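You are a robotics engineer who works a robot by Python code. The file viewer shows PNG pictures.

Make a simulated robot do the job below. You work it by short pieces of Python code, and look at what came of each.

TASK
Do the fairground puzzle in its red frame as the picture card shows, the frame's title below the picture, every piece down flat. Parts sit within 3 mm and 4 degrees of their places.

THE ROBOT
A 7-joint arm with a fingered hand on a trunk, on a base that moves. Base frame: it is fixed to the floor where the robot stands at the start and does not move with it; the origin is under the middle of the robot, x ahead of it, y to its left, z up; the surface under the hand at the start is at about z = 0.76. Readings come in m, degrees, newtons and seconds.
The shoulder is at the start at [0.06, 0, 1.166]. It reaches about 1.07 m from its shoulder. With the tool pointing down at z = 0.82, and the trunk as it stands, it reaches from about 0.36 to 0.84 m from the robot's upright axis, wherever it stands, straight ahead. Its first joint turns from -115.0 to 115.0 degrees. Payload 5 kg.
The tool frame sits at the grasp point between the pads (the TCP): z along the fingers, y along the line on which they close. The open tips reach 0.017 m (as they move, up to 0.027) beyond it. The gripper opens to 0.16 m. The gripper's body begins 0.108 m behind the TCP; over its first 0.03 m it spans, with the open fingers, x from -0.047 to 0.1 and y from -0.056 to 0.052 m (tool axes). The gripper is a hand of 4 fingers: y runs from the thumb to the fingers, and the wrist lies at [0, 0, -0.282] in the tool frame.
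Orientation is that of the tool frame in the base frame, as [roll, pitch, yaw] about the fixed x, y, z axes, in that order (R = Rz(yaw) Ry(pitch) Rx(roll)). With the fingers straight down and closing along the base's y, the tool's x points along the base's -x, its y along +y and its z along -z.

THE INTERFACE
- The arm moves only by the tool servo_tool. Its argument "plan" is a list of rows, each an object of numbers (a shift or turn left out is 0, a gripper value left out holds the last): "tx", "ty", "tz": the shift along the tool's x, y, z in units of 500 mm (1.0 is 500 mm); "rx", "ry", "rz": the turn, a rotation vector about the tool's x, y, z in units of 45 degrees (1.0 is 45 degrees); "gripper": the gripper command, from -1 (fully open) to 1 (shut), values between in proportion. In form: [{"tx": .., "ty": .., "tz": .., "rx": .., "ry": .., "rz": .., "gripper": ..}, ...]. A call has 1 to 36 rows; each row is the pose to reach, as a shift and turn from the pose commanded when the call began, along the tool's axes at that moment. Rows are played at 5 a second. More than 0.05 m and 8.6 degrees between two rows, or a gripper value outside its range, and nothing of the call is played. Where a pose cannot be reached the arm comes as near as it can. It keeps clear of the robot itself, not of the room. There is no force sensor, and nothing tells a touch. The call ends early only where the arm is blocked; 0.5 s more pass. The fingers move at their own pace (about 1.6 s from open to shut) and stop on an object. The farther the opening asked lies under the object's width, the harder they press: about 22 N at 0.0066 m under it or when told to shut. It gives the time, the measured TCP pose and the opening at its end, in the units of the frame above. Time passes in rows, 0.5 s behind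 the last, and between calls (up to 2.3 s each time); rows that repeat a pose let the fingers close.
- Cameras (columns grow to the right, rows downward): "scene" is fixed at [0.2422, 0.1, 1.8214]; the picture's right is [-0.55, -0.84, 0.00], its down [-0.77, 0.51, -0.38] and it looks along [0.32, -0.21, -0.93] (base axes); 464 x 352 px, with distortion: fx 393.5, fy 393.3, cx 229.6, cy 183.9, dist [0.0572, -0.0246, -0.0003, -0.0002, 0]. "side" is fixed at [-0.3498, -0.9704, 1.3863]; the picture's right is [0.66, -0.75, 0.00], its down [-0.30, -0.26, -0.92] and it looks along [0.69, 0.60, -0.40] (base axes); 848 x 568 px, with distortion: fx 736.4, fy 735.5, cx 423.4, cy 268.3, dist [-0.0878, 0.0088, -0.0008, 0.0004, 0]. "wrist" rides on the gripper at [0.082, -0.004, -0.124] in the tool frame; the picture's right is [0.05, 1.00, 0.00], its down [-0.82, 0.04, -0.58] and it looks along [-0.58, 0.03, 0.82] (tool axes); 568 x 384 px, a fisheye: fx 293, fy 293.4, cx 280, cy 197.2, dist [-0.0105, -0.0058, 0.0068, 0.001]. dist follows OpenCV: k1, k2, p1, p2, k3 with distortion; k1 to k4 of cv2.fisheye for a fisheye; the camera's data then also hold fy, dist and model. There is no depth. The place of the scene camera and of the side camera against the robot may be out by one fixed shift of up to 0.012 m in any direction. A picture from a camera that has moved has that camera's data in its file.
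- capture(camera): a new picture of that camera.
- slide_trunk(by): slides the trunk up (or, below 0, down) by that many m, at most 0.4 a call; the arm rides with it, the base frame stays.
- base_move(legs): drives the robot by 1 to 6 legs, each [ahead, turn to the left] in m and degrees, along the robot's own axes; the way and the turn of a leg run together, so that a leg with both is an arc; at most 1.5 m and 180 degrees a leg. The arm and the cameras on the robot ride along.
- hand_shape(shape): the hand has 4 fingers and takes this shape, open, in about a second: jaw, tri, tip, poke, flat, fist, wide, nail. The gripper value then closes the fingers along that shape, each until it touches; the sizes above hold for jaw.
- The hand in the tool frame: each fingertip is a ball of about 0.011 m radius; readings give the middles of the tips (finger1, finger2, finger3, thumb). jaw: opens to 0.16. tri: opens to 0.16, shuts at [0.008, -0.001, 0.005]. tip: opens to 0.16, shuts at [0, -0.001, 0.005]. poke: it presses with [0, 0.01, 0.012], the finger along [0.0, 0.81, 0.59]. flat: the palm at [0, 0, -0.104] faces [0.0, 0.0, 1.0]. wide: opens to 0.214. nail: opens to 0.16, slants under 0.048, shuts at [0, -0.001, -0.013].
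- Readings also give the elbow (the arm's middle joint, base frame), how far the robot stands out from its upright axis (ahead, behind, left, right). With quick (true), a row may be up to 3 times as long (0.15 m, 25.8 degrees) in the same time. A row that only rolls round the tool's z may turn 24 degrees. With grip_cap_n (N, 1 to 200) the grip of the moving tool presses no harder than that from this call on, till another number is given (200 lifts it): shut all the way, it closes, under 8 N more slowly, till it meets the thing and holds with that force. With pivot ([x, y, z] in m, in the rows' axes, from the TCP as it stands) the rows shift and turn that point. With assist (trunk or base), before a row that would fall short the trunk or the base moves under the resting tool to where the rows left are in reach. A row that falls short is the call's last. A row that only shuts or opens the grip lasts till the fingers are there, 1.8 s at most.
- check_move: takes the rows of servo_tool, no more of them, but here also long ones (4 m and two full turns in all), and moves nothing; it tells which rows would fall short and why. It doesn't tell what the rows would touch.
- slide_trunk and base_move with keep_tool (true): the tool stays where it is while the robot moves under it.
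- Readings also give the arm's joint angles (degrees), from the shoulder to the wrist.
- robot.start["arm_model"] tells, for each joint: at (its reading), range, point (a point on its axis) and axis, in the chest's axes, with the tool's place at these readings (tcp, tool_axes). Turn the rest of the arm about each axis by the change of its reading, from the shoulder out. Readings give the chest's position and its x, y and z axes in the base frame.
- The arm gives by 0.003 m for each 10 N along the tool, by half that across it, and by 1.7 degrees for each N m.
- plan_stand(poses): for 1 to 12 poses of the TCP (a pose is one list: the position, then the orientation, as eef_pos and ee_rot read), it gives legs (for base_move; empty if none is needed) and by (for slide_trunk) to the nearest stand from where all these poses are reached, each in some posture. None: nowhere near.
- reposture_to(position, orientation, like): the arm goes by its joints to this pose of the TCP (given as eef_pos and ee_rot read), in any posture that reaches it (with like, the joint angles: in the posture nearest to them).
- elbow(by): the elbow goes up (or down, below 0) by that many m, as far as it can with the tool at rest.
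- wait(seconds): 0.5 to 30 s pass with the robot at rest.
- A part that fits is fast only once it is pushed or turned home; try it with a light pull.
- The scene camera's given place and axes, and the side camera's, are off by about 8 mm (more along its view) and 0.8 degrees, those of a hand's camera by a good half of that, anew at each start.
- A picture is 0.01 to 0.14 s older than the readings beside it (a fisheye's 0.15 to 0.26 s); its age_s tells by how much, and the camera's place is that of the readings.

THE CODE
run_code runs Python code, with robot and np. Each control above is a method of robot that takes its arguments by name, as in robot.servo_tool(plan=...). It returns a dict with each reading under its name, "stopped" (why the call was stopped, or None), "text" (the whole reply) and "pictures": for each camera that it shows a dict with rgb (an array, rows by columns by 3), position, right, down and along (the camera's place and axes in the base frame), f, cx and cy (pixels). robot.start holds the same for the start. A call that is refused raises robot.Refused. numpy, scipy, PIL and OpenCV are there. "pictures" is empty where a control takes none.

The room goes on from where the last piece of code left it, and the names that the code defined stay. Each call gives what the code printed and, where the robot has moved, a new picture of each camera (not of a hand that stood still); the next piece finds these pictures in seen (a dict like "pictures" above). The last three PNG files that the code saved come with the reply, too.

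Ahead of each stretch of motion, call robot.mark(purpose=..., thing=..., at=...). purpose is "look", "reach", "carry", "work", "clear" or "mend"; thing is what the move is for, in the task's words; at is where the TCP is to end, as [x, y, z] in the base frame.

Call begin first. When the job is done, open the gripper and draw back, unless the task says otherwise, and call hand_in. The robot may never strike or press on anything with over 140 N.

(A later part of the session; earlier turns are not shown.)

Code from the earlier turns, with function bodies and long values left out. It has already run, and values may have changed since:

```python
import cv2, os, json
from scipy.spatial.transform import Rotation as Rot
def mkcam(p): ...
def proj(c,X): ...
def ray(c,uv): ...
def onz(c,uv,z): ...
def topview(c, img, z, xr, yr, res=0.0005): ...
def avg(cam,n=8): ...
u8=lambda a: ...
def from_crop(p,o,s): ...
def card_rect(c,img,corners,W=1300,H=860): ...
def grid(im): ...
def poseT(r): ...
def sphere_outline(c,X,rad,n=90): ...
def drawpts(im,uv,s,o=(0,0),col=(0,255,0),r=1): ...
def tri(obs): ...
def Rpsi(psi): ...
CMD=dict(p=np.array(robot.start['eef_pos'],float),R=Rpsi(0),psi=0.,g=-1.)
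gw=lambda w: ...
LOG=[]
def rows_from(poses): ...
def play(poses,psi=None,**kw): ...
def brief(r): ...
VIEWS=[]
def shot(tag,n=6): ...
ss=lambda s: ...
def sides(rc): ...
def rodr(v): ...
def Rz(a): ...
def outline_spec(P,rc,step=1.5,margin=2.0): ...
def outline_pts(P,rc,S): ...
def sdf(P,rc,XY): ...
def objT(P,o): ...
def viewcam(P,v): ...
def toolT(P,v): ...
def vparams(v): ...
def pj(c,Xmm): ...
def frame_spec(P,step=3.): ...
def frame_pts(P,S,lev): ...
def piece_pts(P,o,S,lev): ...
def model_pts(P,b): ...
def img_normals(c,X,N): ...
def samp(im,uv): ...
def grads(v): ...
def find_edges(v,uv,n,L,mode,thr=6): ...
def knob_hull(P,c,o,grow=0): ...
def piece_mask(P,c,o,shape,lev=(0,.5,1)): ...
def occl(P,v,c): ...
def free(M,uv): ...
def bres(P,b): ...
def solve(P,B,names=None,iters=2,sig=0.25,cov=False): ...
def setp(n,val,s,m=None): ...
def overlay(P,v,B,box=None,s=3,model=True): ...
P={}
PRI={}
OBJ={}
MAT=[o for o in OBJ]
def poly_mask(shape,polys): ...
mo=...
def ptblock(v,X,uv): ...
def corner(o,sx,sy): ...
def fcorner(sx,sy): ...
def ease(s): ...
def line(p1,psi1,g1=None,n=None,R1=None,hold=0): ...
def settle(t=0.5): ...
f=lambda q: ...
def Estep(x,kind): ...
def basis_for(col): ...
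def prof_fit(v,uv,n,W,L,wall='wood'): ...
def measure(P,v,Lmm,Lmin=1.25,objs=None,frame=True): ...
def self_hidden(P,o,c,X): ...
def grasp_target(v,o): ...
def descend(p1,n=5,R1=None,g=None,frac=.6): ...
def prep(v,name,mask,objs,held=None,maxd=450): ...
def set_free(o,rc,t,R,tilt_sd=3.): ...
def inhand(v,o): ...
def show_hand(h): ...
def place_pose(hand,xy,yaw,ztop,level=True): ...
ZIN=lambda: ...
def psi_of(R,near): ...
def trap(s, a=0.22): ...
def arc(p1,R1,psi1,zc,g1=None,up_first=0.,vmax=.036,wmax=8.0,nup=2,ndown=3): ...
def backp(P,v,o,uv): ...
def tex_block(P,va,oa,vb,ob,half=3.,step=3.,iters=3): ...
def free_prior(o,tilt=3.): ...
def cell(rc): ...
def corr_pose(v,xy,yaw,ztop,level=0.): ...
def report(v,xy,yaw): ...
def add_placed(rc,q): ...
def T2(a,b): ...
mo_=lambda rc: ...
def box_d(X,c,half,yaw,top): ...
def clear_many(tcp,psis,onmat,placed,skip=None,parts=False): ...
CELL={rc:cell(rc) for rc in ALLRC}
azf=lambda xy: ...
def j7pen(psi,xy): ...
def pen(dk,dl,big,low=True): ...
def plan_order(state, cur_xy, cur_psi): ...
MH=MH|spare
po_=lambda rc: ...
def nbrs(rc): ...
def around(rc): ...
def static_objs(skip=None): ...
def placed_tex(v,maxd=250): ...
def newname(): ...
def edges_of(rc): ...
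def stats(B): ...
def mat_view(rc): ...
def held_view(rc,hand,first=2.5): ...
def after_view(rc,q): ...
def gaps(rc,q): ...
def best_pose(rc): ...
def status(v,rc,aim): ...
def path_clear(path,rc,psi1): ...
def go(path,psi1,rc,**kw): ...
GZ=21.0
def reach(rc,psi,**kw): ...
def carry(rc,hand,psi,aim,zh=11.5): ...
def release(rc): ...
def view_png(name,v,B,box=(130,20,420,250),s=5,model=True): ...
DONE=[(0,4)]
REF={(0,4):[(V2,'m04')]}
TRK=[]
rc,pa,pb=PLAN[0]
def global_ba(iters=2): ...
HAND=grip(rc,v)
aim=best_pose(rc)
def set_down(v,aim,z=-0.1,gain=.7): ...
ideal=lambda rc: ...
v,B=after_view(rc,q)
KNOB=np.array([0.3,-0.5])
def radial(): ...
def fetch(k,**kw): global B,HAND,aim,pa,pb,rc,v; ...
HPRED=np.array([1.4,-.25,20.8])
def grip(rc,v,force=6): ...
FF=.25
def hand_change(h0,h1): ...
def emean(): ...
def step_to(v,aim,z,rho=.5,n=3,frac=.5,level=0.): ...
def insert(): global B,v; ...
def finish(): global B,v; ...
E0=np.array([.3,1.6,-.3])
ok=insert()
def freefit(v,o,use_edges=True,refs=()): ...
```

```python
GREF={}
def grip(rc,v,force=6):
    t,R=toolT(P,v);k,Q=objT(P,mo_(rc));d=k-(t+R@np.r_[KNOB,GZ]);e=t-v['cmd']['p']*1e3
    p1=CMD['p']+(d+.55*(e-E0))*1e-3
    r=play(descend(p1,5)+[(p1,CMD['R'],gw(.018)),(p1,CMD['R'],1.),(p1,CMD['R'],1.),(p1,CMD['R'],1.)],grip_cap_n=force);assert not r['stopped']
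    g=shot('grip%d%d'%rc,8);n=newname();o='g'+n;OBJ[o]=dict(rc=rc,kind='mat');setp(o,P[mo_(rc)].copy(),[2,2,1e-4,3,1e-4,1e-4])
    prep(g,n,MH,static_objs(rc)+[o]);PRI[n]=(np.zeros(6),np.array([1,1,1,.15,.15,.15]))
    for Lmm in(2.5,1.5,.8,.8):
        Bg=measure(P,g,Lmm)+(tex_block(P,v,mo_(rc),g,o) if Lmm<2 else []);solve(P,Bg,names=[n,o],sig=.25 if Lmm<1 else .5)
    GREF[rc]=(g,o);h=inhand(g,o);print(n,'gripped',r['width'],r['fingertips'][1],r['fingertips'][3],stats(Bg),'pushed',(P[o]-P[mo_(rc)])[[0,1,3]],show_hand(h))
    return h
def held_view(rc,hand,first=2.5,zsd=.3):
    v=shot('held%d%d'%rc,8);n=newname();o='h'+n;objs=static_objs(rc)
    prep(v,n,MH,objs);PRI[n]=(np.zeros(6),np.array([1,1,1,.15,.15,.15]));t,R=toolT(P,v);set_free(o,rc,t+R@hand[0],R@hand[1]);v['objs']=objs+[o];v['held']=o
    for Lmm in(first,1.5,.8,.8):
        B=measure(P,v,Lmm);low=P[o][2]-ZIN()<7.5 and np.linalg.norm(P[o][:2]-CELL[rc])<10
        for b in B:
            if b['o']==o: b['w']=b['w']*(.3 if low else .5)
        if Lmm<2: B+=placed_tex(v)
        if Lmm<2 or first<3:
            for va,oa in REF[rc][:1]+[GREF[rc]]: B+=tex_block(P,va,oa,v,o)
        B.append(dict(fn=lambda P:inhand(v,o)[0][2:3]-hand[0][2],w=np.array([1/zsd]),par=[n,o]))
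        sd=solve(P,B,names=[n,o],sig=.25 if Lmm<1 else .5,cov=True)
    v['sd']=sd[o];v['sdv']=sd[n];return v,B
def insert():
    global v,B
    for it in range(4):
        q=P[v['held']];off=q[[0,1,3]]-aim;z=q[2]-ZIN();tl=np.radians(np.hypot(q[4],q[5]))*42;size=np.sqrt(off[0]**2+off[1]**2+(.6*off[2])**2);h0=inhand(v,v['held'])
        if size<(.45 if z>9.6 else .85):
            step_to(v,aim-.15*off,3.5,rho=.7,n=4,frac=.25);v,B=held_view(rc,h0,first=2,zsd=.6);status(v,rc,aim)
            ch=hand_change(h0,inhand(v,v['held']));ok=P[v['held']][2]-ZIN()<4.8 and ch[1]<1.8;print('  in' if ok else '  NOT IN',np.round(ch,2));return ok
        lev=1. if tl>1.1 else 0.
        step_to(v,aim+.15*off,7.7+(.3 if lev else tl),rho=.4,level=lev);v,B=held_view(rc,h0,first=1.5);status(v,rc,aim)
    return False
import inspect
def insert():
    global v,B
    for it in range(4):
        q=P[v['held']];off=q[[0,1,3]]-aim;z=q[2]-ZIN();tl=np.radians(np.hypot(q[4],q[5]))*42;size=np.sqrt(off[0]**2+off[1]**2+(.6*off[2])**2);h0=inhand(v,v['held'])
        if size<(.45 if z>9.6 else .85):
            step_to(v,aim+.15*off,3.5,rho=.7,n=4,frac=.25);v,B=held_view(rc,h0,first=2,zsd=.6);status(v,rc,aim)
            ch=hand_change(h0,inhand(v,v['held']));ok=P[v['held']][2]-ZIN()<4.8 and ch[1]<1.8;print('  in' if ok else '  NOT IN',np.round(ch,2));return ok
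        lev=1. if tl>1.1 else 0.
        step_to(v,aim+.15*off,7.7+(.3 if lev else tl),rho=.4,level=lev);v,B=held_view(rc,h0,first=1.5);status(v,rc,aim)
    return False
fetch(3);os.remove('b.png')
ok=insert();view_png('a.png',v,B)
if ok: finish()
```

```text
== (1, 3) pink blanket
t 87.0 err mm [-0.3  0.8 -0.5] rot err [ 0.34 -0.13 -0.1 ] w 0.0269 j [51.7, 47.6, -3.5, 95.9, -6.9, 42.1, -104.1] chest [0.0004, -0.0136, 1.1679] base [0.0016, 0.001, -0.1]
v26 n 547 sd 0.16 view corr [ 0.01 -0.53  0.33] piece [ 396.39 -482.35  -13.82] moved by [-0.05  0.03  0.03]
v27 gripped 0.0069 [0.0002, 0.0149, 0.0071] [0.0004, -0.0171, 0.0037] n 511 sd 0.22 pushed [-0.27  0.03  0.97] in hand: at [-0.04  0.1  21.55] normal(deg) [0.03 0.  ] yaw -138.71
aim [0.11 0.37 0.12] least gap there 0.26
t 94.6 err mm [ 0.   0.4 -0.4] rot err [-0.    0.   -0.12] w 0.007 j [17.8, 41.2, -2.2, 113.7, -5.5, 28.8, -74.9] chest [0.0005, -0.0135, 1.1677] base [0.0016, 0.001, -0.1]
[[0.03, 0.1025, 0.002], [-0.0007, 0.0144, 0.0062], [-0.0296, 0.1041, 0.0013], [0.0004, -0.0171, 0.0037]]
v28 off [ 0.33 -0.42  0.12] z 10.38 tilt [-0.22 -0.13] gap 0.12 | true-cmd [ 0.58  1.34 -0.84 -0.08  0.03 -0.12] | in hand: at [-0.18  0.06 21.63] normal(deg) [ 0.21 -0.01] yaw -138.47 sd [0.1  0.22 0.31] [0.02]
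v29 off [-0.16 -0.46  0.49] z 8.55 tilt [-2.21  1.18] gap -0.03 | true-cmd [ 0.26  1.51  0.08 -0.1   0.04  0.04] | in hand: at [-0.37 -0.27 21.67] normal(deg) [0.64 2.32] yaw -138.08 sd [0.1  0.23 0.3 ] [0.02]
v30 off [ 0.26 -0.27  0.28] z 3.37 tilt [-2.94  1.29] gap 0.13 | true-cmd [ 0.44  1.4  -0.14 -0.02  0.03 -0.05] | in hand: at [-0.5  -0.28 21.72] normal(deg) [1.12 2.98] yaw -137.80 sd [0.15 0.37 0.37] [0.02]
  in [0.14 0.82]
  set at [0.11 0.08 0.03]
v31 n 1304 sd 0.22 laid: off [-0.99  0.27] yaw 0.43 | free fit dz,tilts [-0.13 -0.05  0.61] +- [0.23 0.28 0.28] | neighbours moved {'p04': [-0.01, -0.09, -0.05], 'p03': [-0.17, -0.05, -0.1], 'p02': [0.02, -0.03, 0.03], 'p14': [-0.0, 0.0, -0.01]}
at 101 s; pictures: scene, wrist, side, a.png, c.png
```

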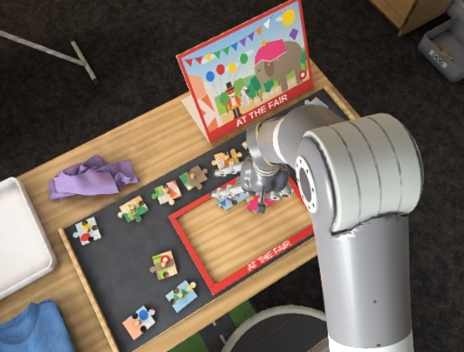

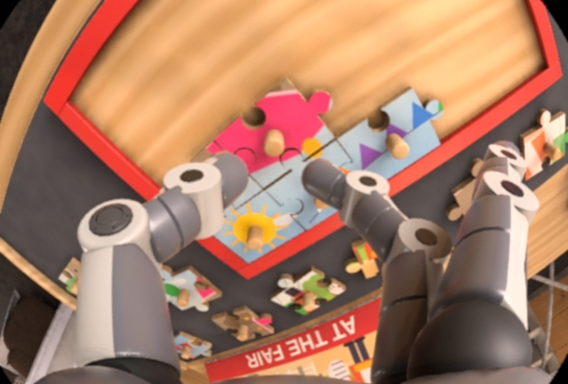

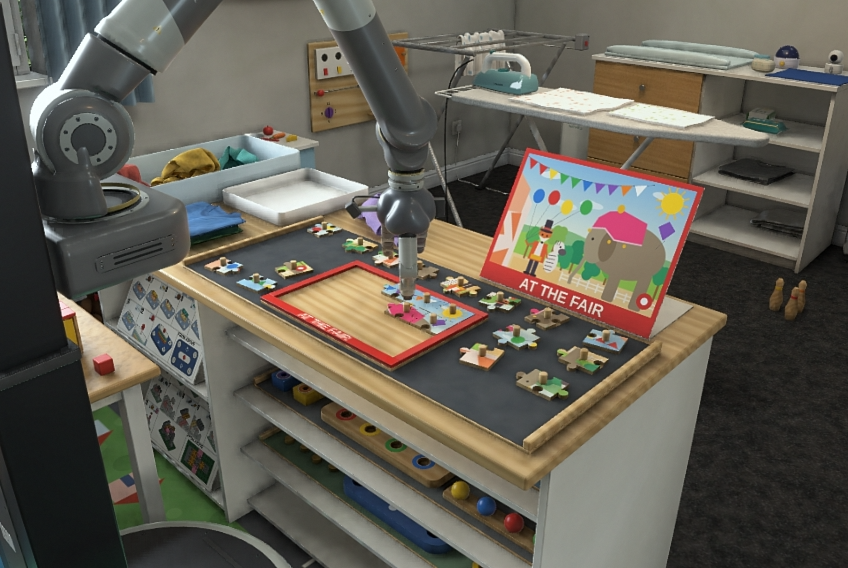

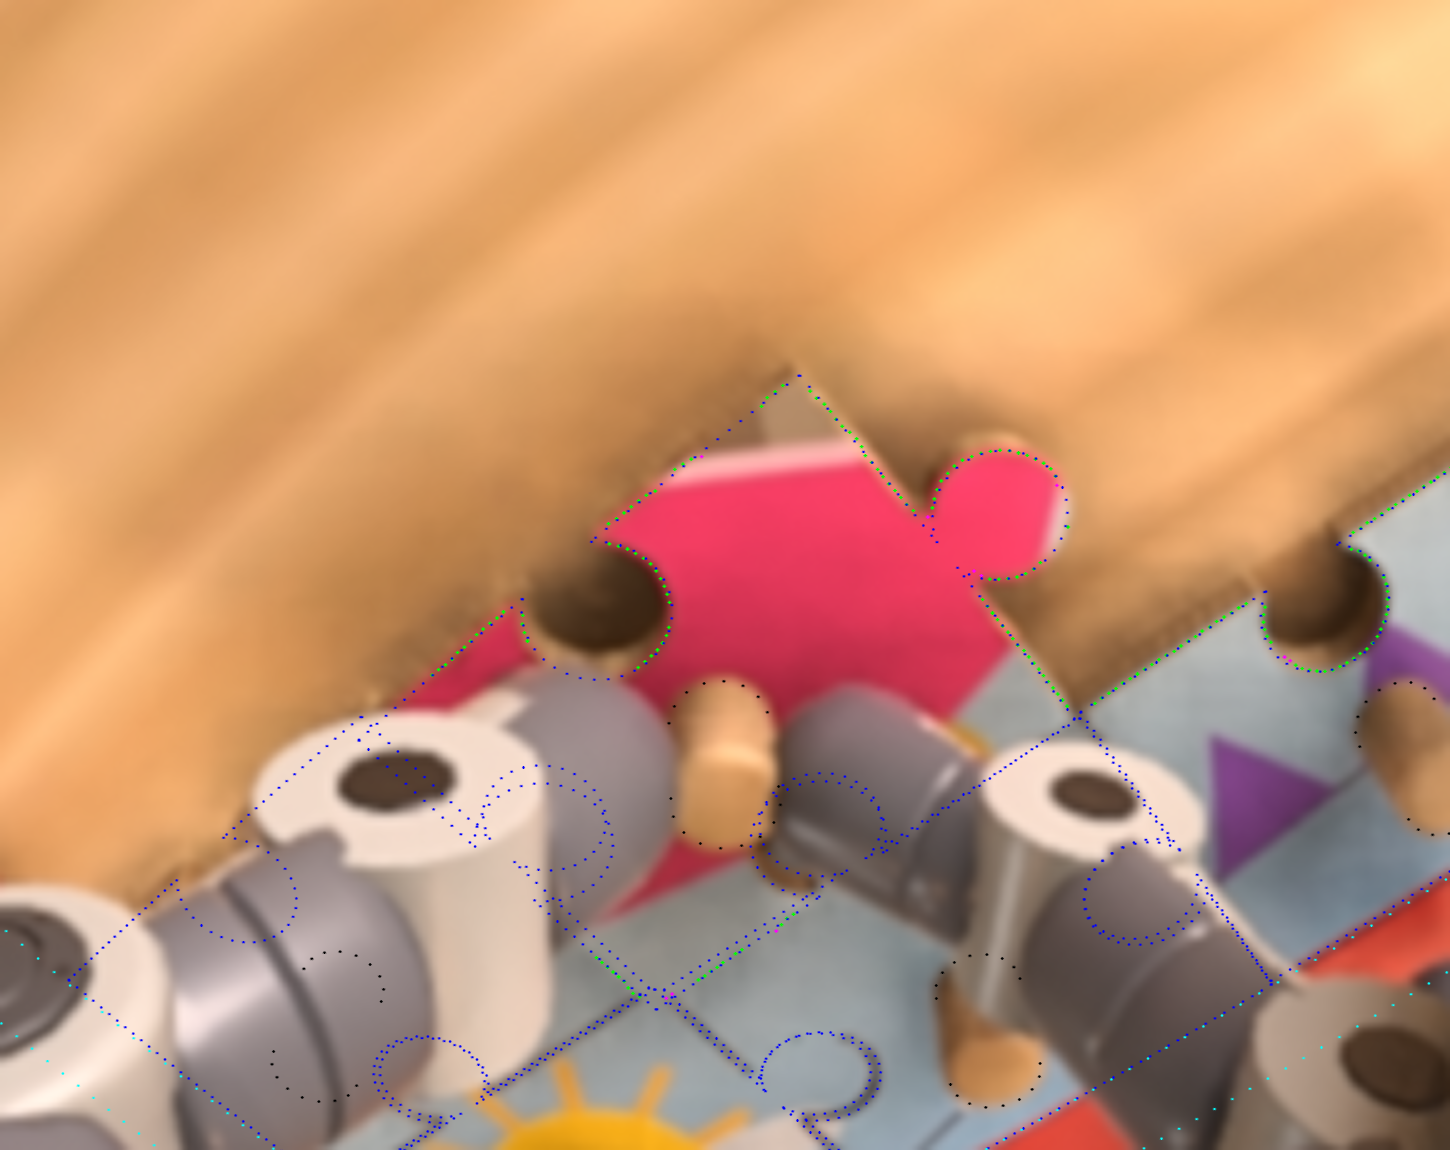

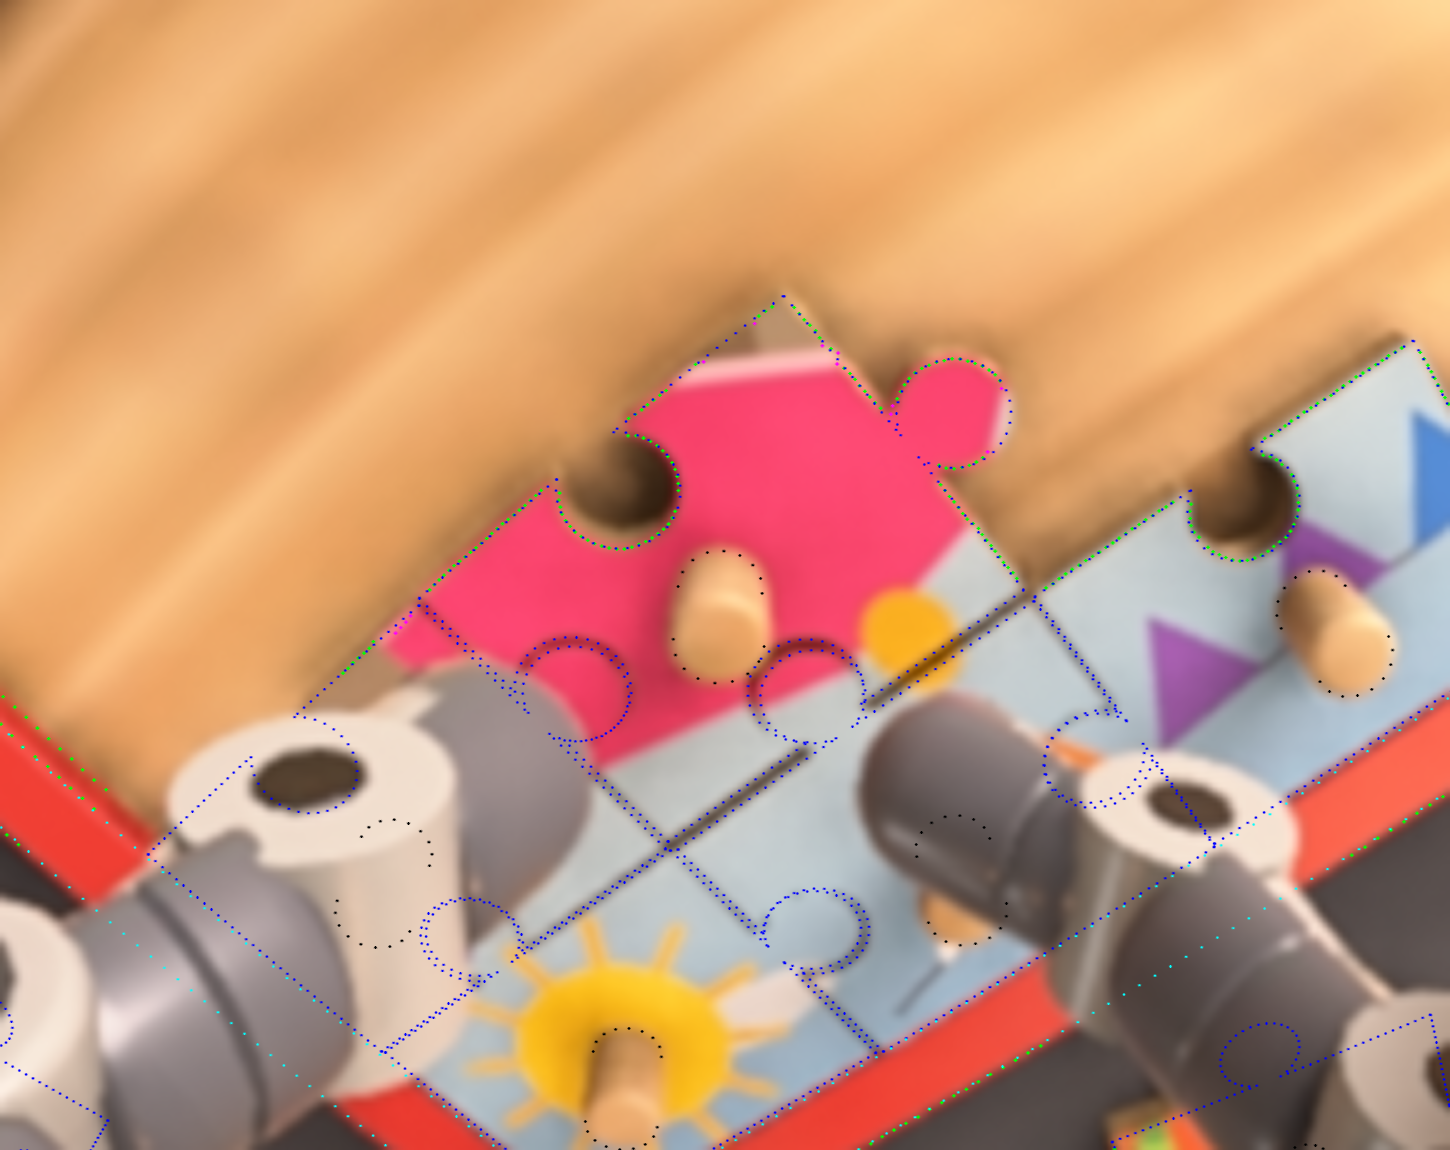

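```python
for w in VIEWS[1:4]:
    if 'name' not in w:
        n=newname();prep(w,n,mo,MAT,maxd=600)
    for Lmm in(2,1,.8):
        Bw=measure(P,w,Lmm);solve(P,Bw,names=[w['name']])
    print(w['tag'],w['time'],toolT(P,w)[0])
prev=None
for w in VIEWS[4:]:
    if 'name' not in w: continue
    t,R=toolT(P,w);c=w['cmd']['p']*1e3;e=t-c;er=Rot.from_matrix(R@w['cmd']['R'].T).as_rotvec(degrees=True)
    lg=[l for l in LOG if np.allclose(l[0]['p'],w['cmd']['p'])][-1][1]
    print(w['name'],w['tag'],'dcmd',np.round(c-prev,1) if prev is not None else '','e',e,er,'read-true',w['pose'][0]*1e3-t);prev=c
```

```text
sun_in1 3.4 [ 402.35 -366.48  920.45]
sun_in1b 3.9 [ 402.25 -366.04  920.04]
sun_in1c 4.9 [ 402.26 -366.09  920.06]
v2 sun_hover dcmd  e [ 0.37  0.23 -0.84] [ 0.02  0.03 -0.16] read-true [-0.27  0.27 -0.06]
v3 sun_low dcmd [  6.3   0.8 -38.4] e [-0.82  1.5   2.52] [-0.05  0.18 -0.21] read-true [ 0.16 -0.55 -0.96]
v4 sun_grip dcmd [0.3 0.  2. ] e [-0.4   0.5  -0.18] [ 0.09  0.08 -0.1 ] read-true [ 0.04 -0.15  0.24]
v5 sun_lift dcmd [ 0.  0. 25.] e [-0.47  1.43  0.09] [ 0.02  0.1  -0.12] read-true [ 0.21  0.61 -0.23]
v6 sun_over dcmd [163.3 120.    2.4] e [0.47 2.01 0.07] [ 0.19 -0.2   0.25] read-true [-0.89 -0.5   0.01]
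v7 sun_rim dcmd [ -0.1  -2.5 -10.8] e [ 0.28  0.72 -0.07] [-0.12  0.05 -0.13] read-true [-0.07  0.09  0.84]
v8 sun_in dcmd [ 0.   1.4 -7.8] e [ 0.94  1.33 -0.63] [-0.04  0.03  0.08] read-true [0.46 0.   0.96]
v9 sun_after dcmd [-0.2 -0.3 38.7] e [ 0.55  2.29 -0.32] [-0.01  0.12 -0.03] read-true [ 0.95  0.42 -0.37]
v10 pick03 dcmd [ 49.5 383.9 -17.3] e [-0.08  1.7   0.59] [-0.13 -0.07 -0.07] read-true [-0.04  0.15  0.74]
v11 held03 dcmd [ -46.3 -320.6  -11.1] e [-0.3   2.2   0.18] [-0.16  0.14  0.08] read-true [-0.17 -0.04  0.93]
v12 held03 dcmd [-0.3 -0.7 -3.8] e [ 0.11  1.95 -0.01] [-0.17  0.14  0.25] read-true [ 0.93 -0.53  0.1 ]
v13 held03 dcmd [-0.7 -0.  -4.8] e [ 0.49  1.78 -0.64] [-0.1   0.12 -0.05] read-true [ 0.6  -0.64  0.98]
v14 after03 dcmd [-0.1 -0.1 32.9] e [-0.15  1.28 -0.15] [-0.    0.13  0.08] read-true [-0.74 -0.78  0.44]
v15 pick02 dcmd [-51.1 433.4 -14.3] e [0.45 1.62 0.09] [ 0.27 -0.2  -0.12] read-true [0.27 0.37 0.46]
v16 held02 dcmd [  55.3 -368.4  -10.6] e [ 0.76  1.77 -0.49] [-0.02 -0.09 -0.02] read-true [-0.08 -0.46  0.6 ]
v17 held02 dcmd [-1.5 -0.7 -2.8] e [0.16 2.24 0.09] [ 0.06 -0.09 -0.04] read-true [ 0.86 -1.52 -0.01]
v18 held02 dcmd [ 0.3 -0.5 -0.6] e [ 0.04  1.68 -0.55] [ 0.06 -0.1   0.06] read-true [-0.19 -0.44  0.93]
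v19 held02 dcmd [ 0.2  0.4 -4.2] e [-0.14  1.77 -0.5 ] [ 0.06 -0.1   0.16] read-true [0.61 0.06 0.57]
v20 after02 dcmd [-0.  -0.2 32.1] e [0.24 2.06 0.07] [ 0.12 -0.05 -0.15] read-true [-0.02  0.17  0.49]
v21 pick14 dcmd [ 37.4 366.  -14. ] e [0.04 2.02 0.81] [ 0.18 -0.06  0.34] read-true [-0.03  0.31 -0.06]
v22 held14 dcmd [ -92.7 -492.1  -10.9] e [ 0.13  1.63 -0.42] [-0.17  0.15 -0.04] read-true [0.43 1.02 1.03]
v23 held14 dcmd [-0.5  0.7 -1.5] e [-0.54  1.79  0.21] [-0.1   0.13  0.18] read-true [ 0.19  0.29 -0.  ]
v24 held14 dcmd [ 0.5 -0.1 -5.5] e [ 0.15  1.17 -1.26] [-0.01  0.12 -0.08] read-true [-0.13 -0.49 -0.11]
v25 after14 dcmd [-0.4  0.1 33.7] e [ 0.71  1.55 -0.4 ] [-0.08  0.14 -0.22] read-true [0.76 0.22 0.35]
v26 pick13 dcmd [-118.7 -239.3  -16. ] e [-0.31  0.3  -0.19] [-0.04 -0.11 -0.2 ] read-true [-0.01  0.53 -0.33]
v27 grip13 dcmd [ -0.1  -1.  -27.7] e [-0.89  0.95  0.3 ] [ 0.03  0.02 -0.14] read-true [ 0.08  0.96 -1.27]
v28 held13 dcmd [121.3 304.9  17.6] e [ 0.58  1.34 -0.84] [-0.08  0.03 -0.12] read-true [-0.57 -0.93  0.41]
v29 held13 dcmd [-0.1  0.2 -2.7] e [0.26 1.51 0.08] [-0.1   0.04  0.04] read-true [-0.37  0.44  0.1 ]
v30 held13 dcmd [ 0.1  0.4 -4.9] e [ 0.44  1.4  -0.14] [-0.02  0.03 -0.05] read-true [ 0.1  -0.41  0.93]
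v31 after13 dcmd [-0.3 -0.  32.5] e [0.18 1.19 0.33] [ 0.07 -0.01 -0.17] read-true [0.23 0.42 0.54]
at 101 s; pictures: none, as the robot has not moved
```

```python
GZ=20.4;KNOB=np.array([0.4,-0.3])
def insert():
    global v,B
    for it in range(4):
        q=P[v['held']];off=q[[0,1,3]]-aim;z=q[2]-ZIN();tl=np.radians(np.hypot(q[4],q[5]))*42;size=np.sqrt(off[0]**2+off[1]**2+(.6*off[2])**2);h0=inhand(v,v['held'])
        lev=1. if tl>1.2 else 0.
        if size<(.5 if z>9.6 else .85) and not lev:
            step_to(v,aim+.15*off,2.8,rho=.75,n=3,frac=.33);v,B=held_view(rc,h0,first=2,zsd=.6);status(v,rc,aim)
            ch=hand_change(h0,inhand(v,v['held']));ok=P[v['held']][2]-ZIN()<4.3 and ch[1]<2.;print('  in' if ok else '  NOT IN',np.round(ch,2));return ok
        step_to(v,aim+.15*off,7.7+(.4 if lev else tl),rho=.45,level=lev);v,B=held_view(rc,h0,first=1.5);status(v,rc,aim)
    return False
def finish():
    global v,B
    tgt=.4*aim+.6*ideal(rc);de=.3*(TRK[-1][3]-emean());h0=inhand(v,v['held']);off=P[v['held']][[0,1,3]]-tgt
    q=set_down(v,tgt+de[[0,1,5]],gain=.85);settle()
    v,B=held_view(rc,h0,first=2,zsd=.6);status(v,rc,ideal(rc));q=P[v['held']].copy()
    release(rc);v,B=after_view(rc,q);view_png('c.png',v,B)
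fetch(4);os.remove('b.png')
ok=insert();view_png('a.png',v,B)
if ok: finish()
```

```text
== (2, 4) elephant rump
t 104.0 err mm [0.9 1.5 2.6] rot err [ 0.09 -0.18 -0.  ] w 0.0267 j [-1.3, 53.3, -8.1, 84.8, -4.0, 49.1, -49.9] chest [0.0005, -0.0134, 1.1676] base [0.0016, 0.001, -0.1]
v34 n 994 sd 0.17 view corr [-0.32  0.45 -1.66] piece [684.27 -59.52 180.4 ] moved by [-0.1   0.2   0.06]
v35 gripped 0.016 [0.0005, 0.0143, 0.0038] [-0.0002, -0.0188, 0.0032] n 835 sd 0.17 pushed [-0.79 -0.53  1.04] in hand: at [-0.6  -1.26 20.57] normal(deg) [-0.04  0.3 ] yaw 64.44
aim [-0.02  0.12  0.03] least gap there 0.58
Traceback (most recent call last):
  File "code41", line 19, in <module>
    fetch(4);os.remove('b.png')
    ~~~~~^^^
  File "code35", line 11, in fetch
    aim=best_pose(rc);v,B=carry(rc,HAND,pb,aim,zh=11.);status(v,rc,aim);view_png('a.png',v,B)
                          ~~~~~^^^^^^^^^^^^^^^^^^^^^^^
AssertionError: would fall short: row 29, 30, 31, 32, 33, 34, 35 (row 29: joint 7 at its end (1 is at the shoulder); short by 0.002 m and 27.0 degrees; another posture of the arm reaches the last pose; with assist the robot looks for a place from which the rows are in reach)
fingertips at the last pose, as now bent (base frame): [[0.382, -0.308, 0.808], [0.45, -0.246, 0.806], [0.363, -0.251, 0.806], [0.481, -0.233, 0.807]]
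at 107 s; pictures: scene, wrist, side, b.png
```

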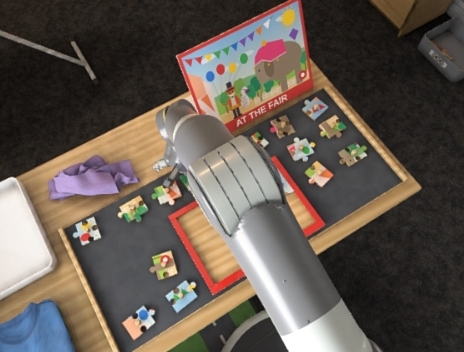

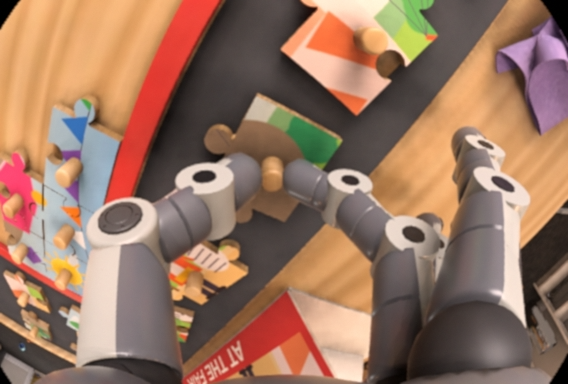

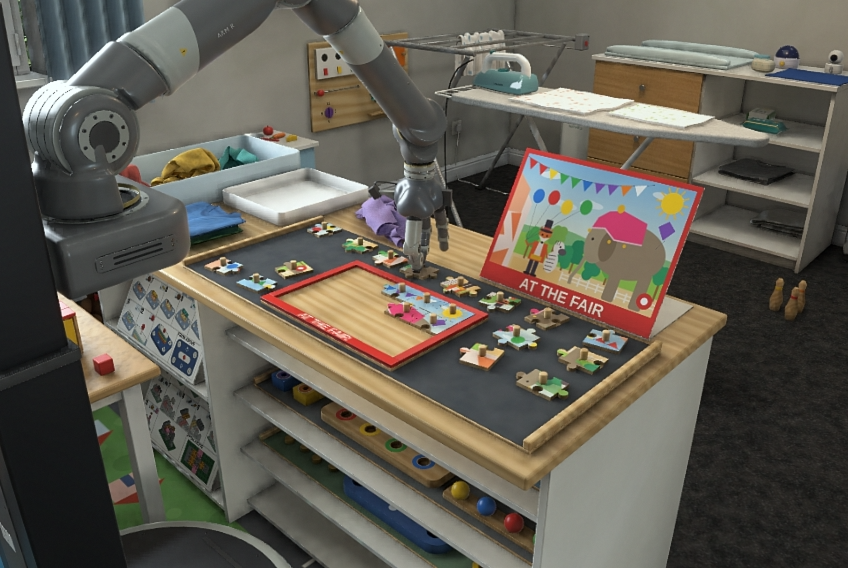

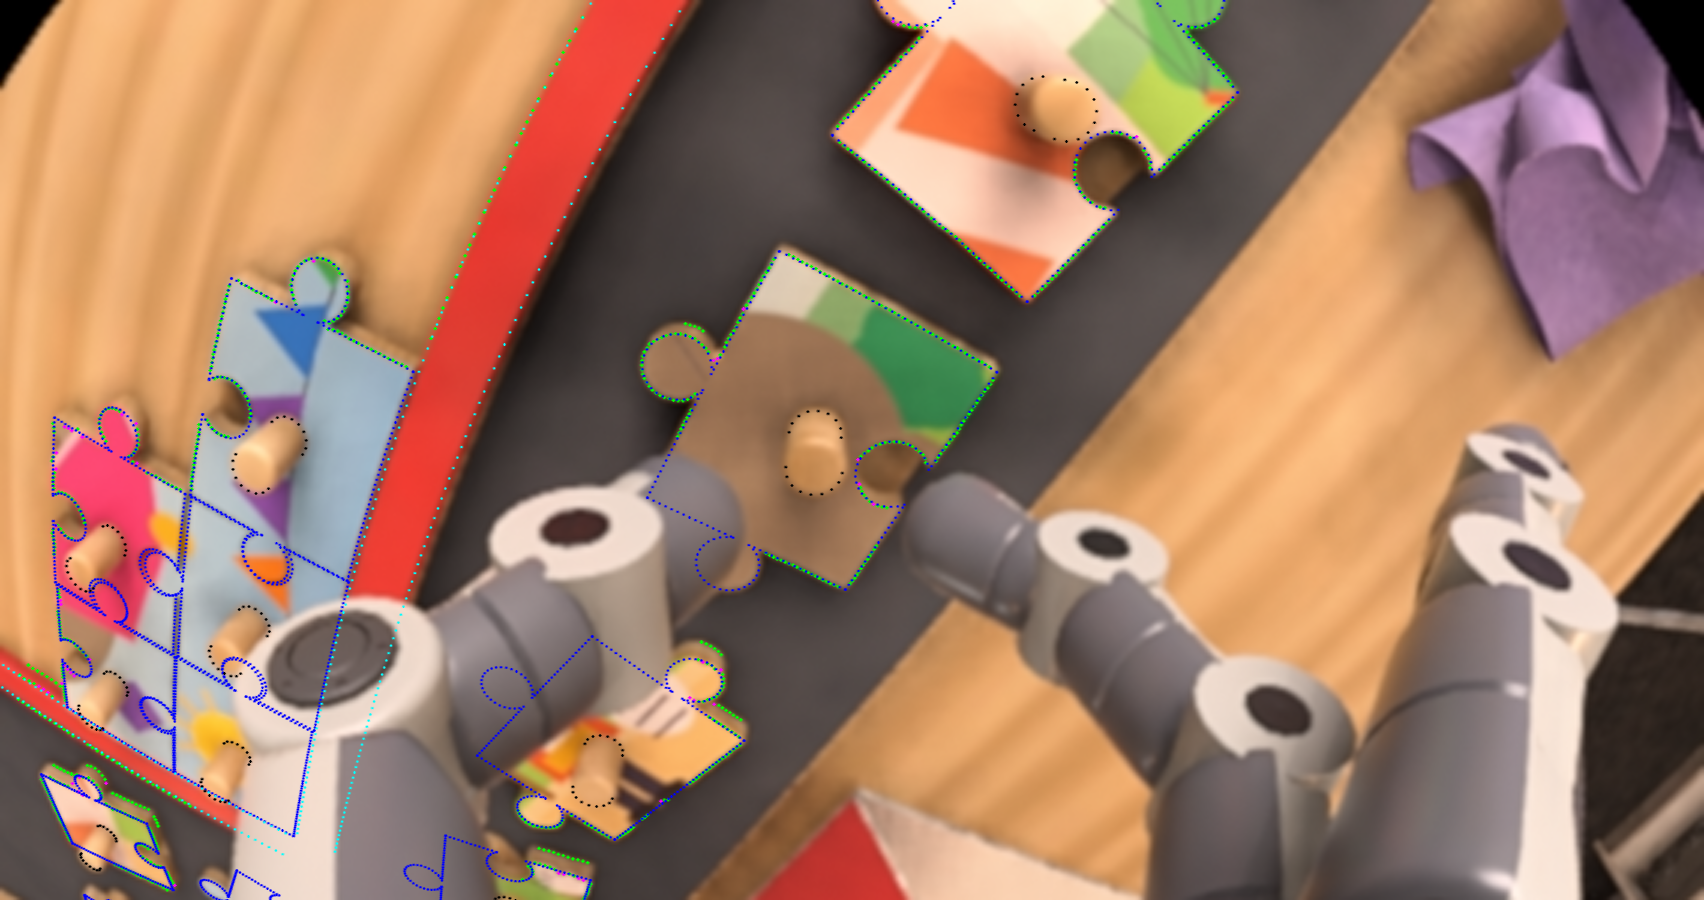

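```python
def rows_from(poses):
    rows=[];prev=np.zeros(3)
    for p,R,g in poses:
        t=CMD['R'].T@(np.asarray(p)-CMD['p'])/0.5
        rv=Rot.from_matrix(CMD['R'].T@R).as_rotvec(degrees=True);a=np.linalg.norm(rv)
        if a>90:
            alt=rv*(1-360/a)
            if np.linalg.norm(alt-prev)<np.linalg.norm(rv-prev): rv=alt
        prev=rv;rv=rv/45
        d=dict(tx=float(t[0]),ty=float(t[1]),tz=float(t[2]),rx=float(rv[0]),ry=float(rv[1]),rz=float(rv[2]))
        if g is not None: d['gripper']=float(g)
        rows.append(d)
    return rows
v,B=carry(rc,HAND,pb,aim,zh=11.);status(v,rc,aim);view_png('a.png',v,B)
ok=insert();view_png('a.png',v,B)
if ok: finish()
```

```text
t 115.0 err mm [-0.9  1.8  0.4] rot err [-0.04  0.09 -0.17] w 0.016 j [-10.6, 52.4, -47.5, 118.2, 51.7, 46.4, 64.5] chest [0.0005, -0.0141, 1.1651] base [0.0016, 0.001, -0.1]
[[0.029, 0.0962, 0.0039], [0.0005, 0.0143, 0.0038], [-0.0298, 0.0954, 0.0049], [-0.0002, -0.0188, 0.0032]]
v36 off [-0.26 -0.19  0.54] z 10.89 tilt [ 0.31 -0.69] gap 0.33 | true-cmd [-0.09  1.33 -0.27  0.07  0.05 -0.11] | in hand: at [-0.6  -1.42 20.71] normal(deg) [-0.08  0.78] yaw 65.09 sd [0.06 0.18 0.25] [0.02]
v37 off [ 0.73 -0.17  0.02] z 3.23 tilt [ 0.47 -0.82] gap 0.10 | true-cmd [ 0.65  1.23  0.01  0.13 -0.01 -0.14] | in hand: at [-0.56 -1.46 20.58] normal(deg) [0.   0.88] yaw 65.07 sd [0.08 0.25 0.38] [0.02]
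  in [0.15 0.13]
v38 off [ 0.6  -0.03 -0.08] z 0.03 tilt [-0.02  0.09] gap 0.14 | true-cmd [ 1.27  1.3   0.04  0.11 -0.01 -0.09] | in hand: at [-0.6  -1.22 20.48] normal(deg) [-0.08 -0.14] yaw 64.95 sd [0.09 0.25 0.37] [0.02]
v39 n 707 sd 0.24 laid: off [0.29 0.17] yaw 0.20 | free fit dz,tilts [ 0.26 -0.13 -0.5 ] +- [0.31 0.27 0.34] | neighbours moved {'p14': [0.12, -0.03, 0.36], 'p13': [-0.01, 0.01, -0.03]}
at 120 s; pictures: scene, wrist, side, a.png, c.png
```

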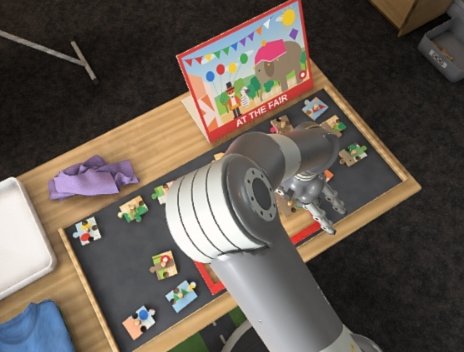

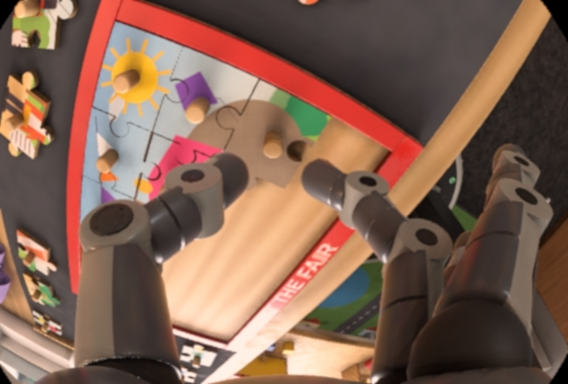

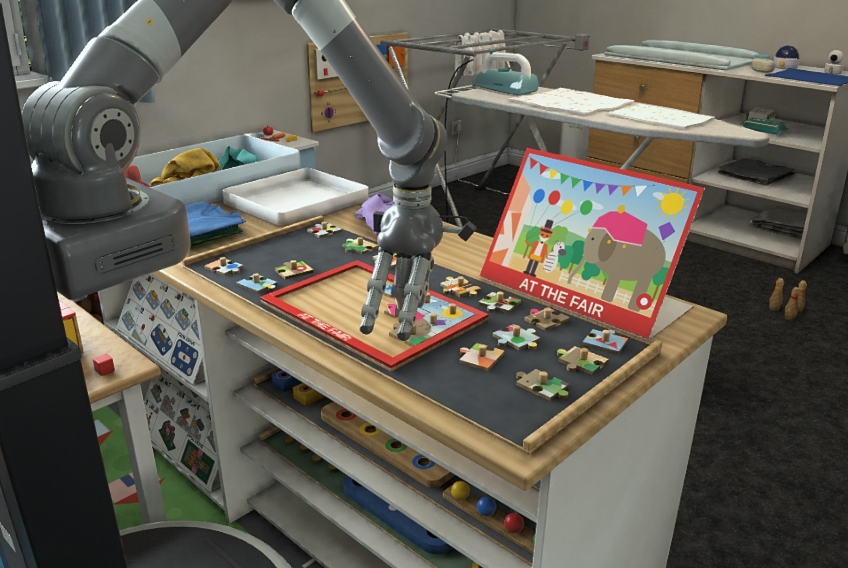

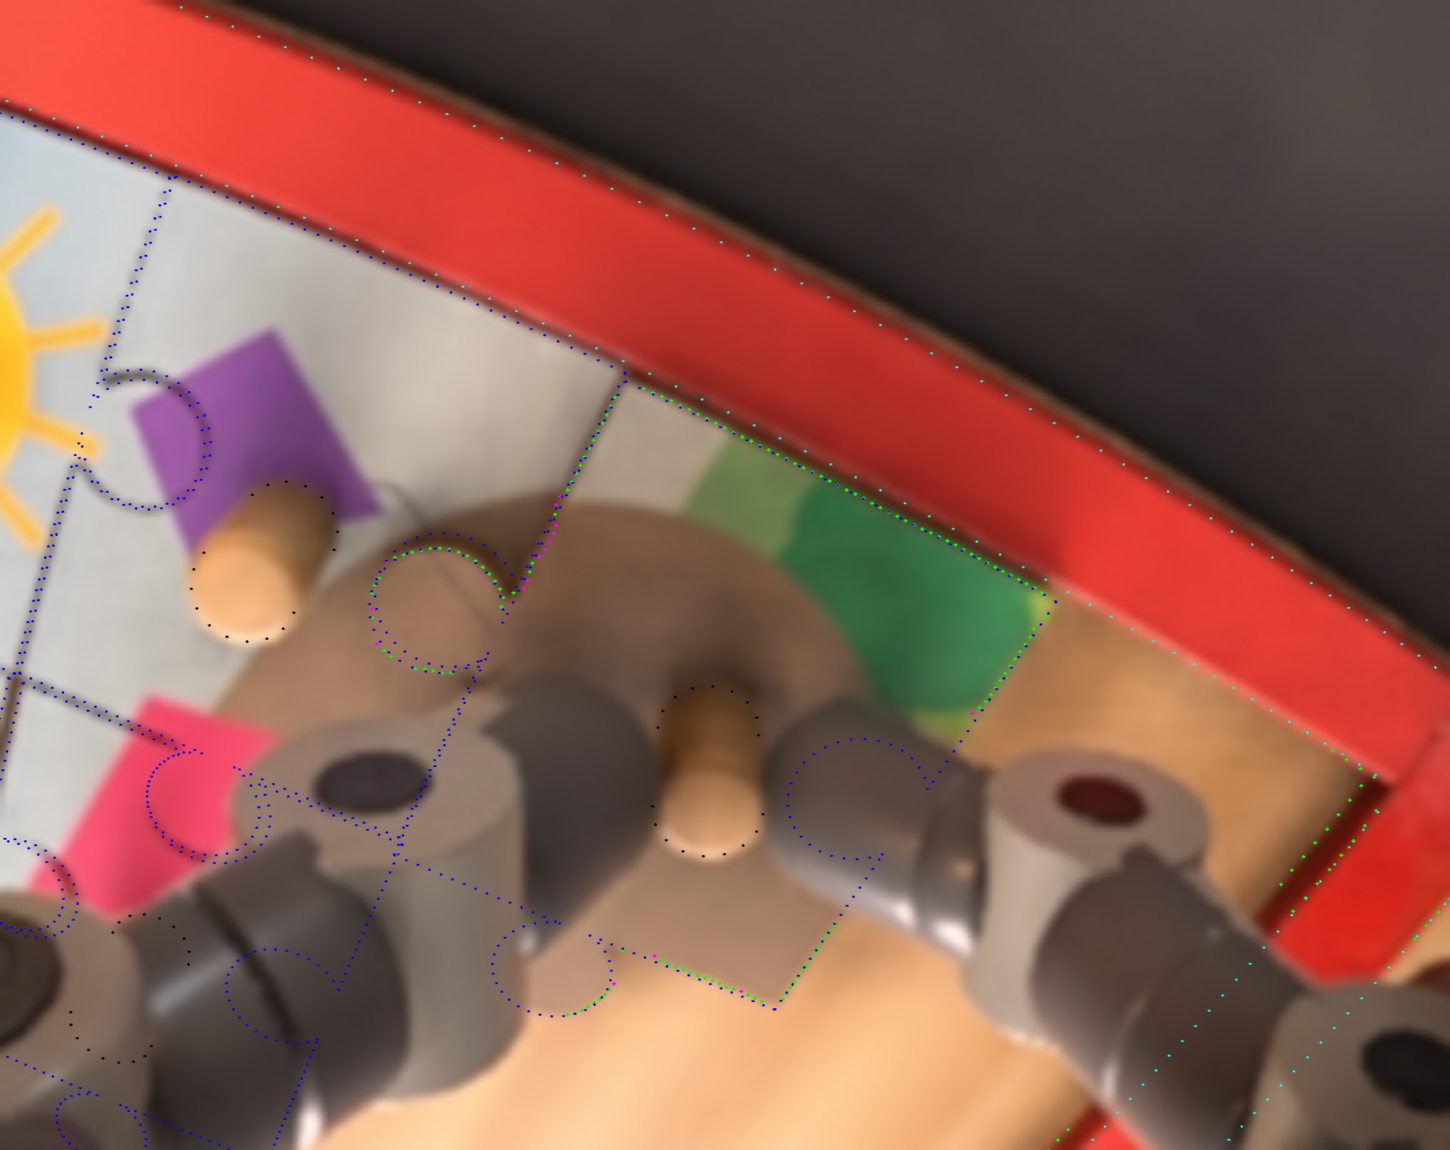

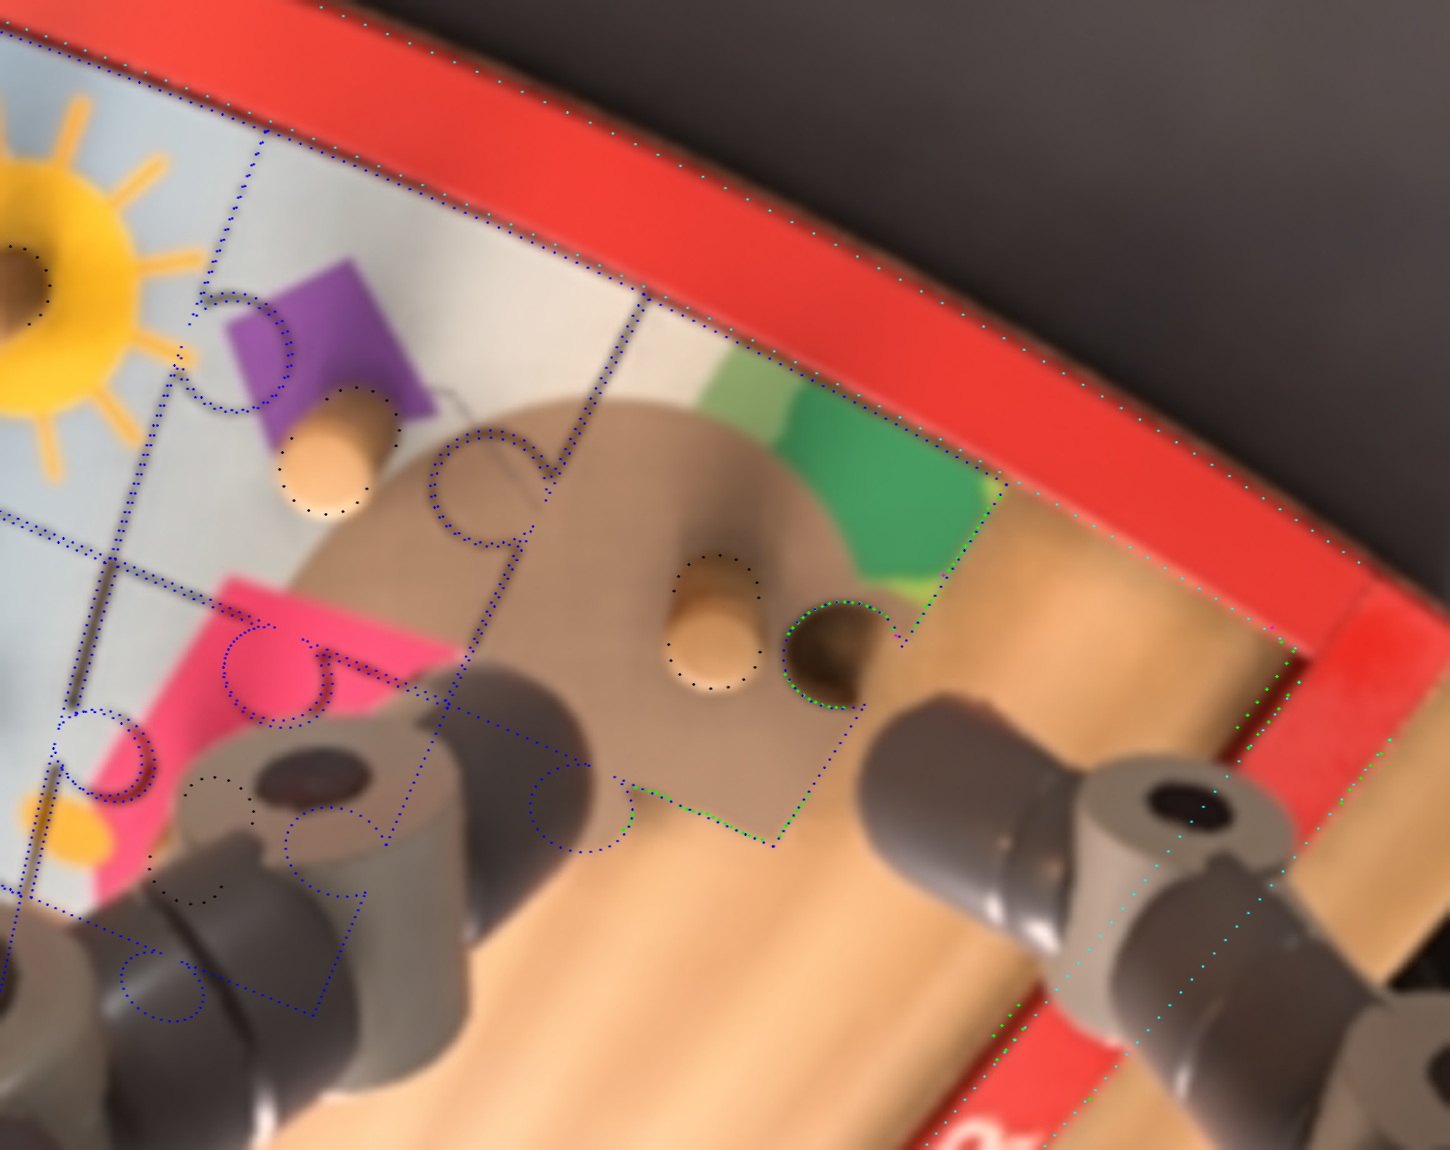

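```python
def one(k,**kw):
    fetch(k,**kw);os.remove('b.png')
    ok=insert();view_png('a.png',v,B)
    if ok: finish();os.remove('a.png')
    return ok
one(5)
```

```text
== (1, 2) green balloon
t 122.9 err mm [-0.4 -0.1  1.5] rot err [-0.17  0.11 -0.1 ] w 0.0268 j [8.0, 62.1, -41.4, 82.9, 29.9, 61.5, 43.8] chest [0.0005, -0.0142, 1.1651] base [0.0016, 0.001, -0.1]
v40 n 1617 sd 0.17 view corr [ 0.09 -0.21 -0.5 ] piece [ 584.97 -369.67  170.38] moved by [-0.01  0.04  0.11]
v41 gripped 0.0107 [-0.0001, 0.0147, 0.0063] [0.0009, -0.0177, 0.0047] n 1473 sd 0.17 pushed [ 0.74  1.49 -4.59] in hand: at [-0.2  -0.68 20.87] normal(deg) [0.   0.06] yaw -161.05
aim [-0.63  0.25 -0.39] least gap there 0.22
t 134.2 err mm [0.6 0.1 2.1] rot err [ 0.28 -0.11 -0.26] w 0.0109 j [15.9, 40.0, 4.0, 116.6, -14.4, 27.0, -80.9] chest [0.0004, -0.0127, 1.1685] base [0.0016, 0.001, -0.1]
[[0.0299, 0.1078, -0.0008], [-0.0001, 0.0147, 0.0063], [-0.0298, 0.0965, 0.0044], [0.0009, -0.0177, 0.0047]]
v42 off [ 0.65 -1.27 -0.89] z 11.65 tilt [-1.57  0.96] gap -1.26 | true-cmd [ 1.01  0.48  0.72  0.22 -0.11 -0.27] | in hand: at [-0.2  -0.93 21.23] normal(deg) [-0.33  2.06] yaw -161.68 sd [0.07 0.15 0.24] [0.03]
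v43 off [-0.13 -0.85  0.02] z 8.45 tilt [-0.29  0.04] gap -0.46 | true-cmd [ 0.48  0.46  0.79 -0.17  0.12 -0.04] | in hand: at [-0.27 -0.93 21.36] normal(deg) [-0.21  1.9 ] yaw -161.64 sd [0.07 0.15 0.24] [0.02]
v44 off [0.24 0.15 0.05] z 8.39 tilt [-0.2   0.05] gap -0.06 | true-cmd [ 0.71  1.14  0.95 -0.17  0.11 -0.03] | in hand: at [-0.28 -0.92 21.4 ] normal(deg) [-0.25  1.82] yaw -161.61 sd [0.07 0.15 0.24] [0.02]
v45 off [-0.08 -0.33 -0.  ] z 2.57 tilt [-0.44 -0.19] gap -0.02 | true-cmd [ 0.49  0.83  0.56 -0.23  0.14 -0.02] | in hand: at [-0.34 -0.91 21.41] normal(deg) [0.07 1.89] yaw -161.64 sd [0.1  0.22 0.36] [0.02]
  in [0.06 0.32]
v46 off [-0.3  -0.09 -0.32] z -0.36 tilt [0.02 0.25] gap -0.16 | true-cmd [ 0.56  0.62  0.31 -0.25  0.14 -0.23] | in hand: at [-0.25 -0.82 21.43] normal(deg) [-0.52  1.6 ] yaw -161.58 sd [0.1  0.23 0.38] [0.02]
v47 n 1297 sd 0.19 laid: off [-0.4 -0.2] yaw -0.13 | free fit dz,tilts [-0.35 -0.29  0.25] +- [0.15 0.2  0.19] | neighbours moved {'p03': [-0.15, -0.12, 0.1], 'p02': [-0.12, -0.35, 0.05], 'p13': [0.17, -0.21, -0.22]}
at 143 s; pictures: scene, wrist, side, c.png
```

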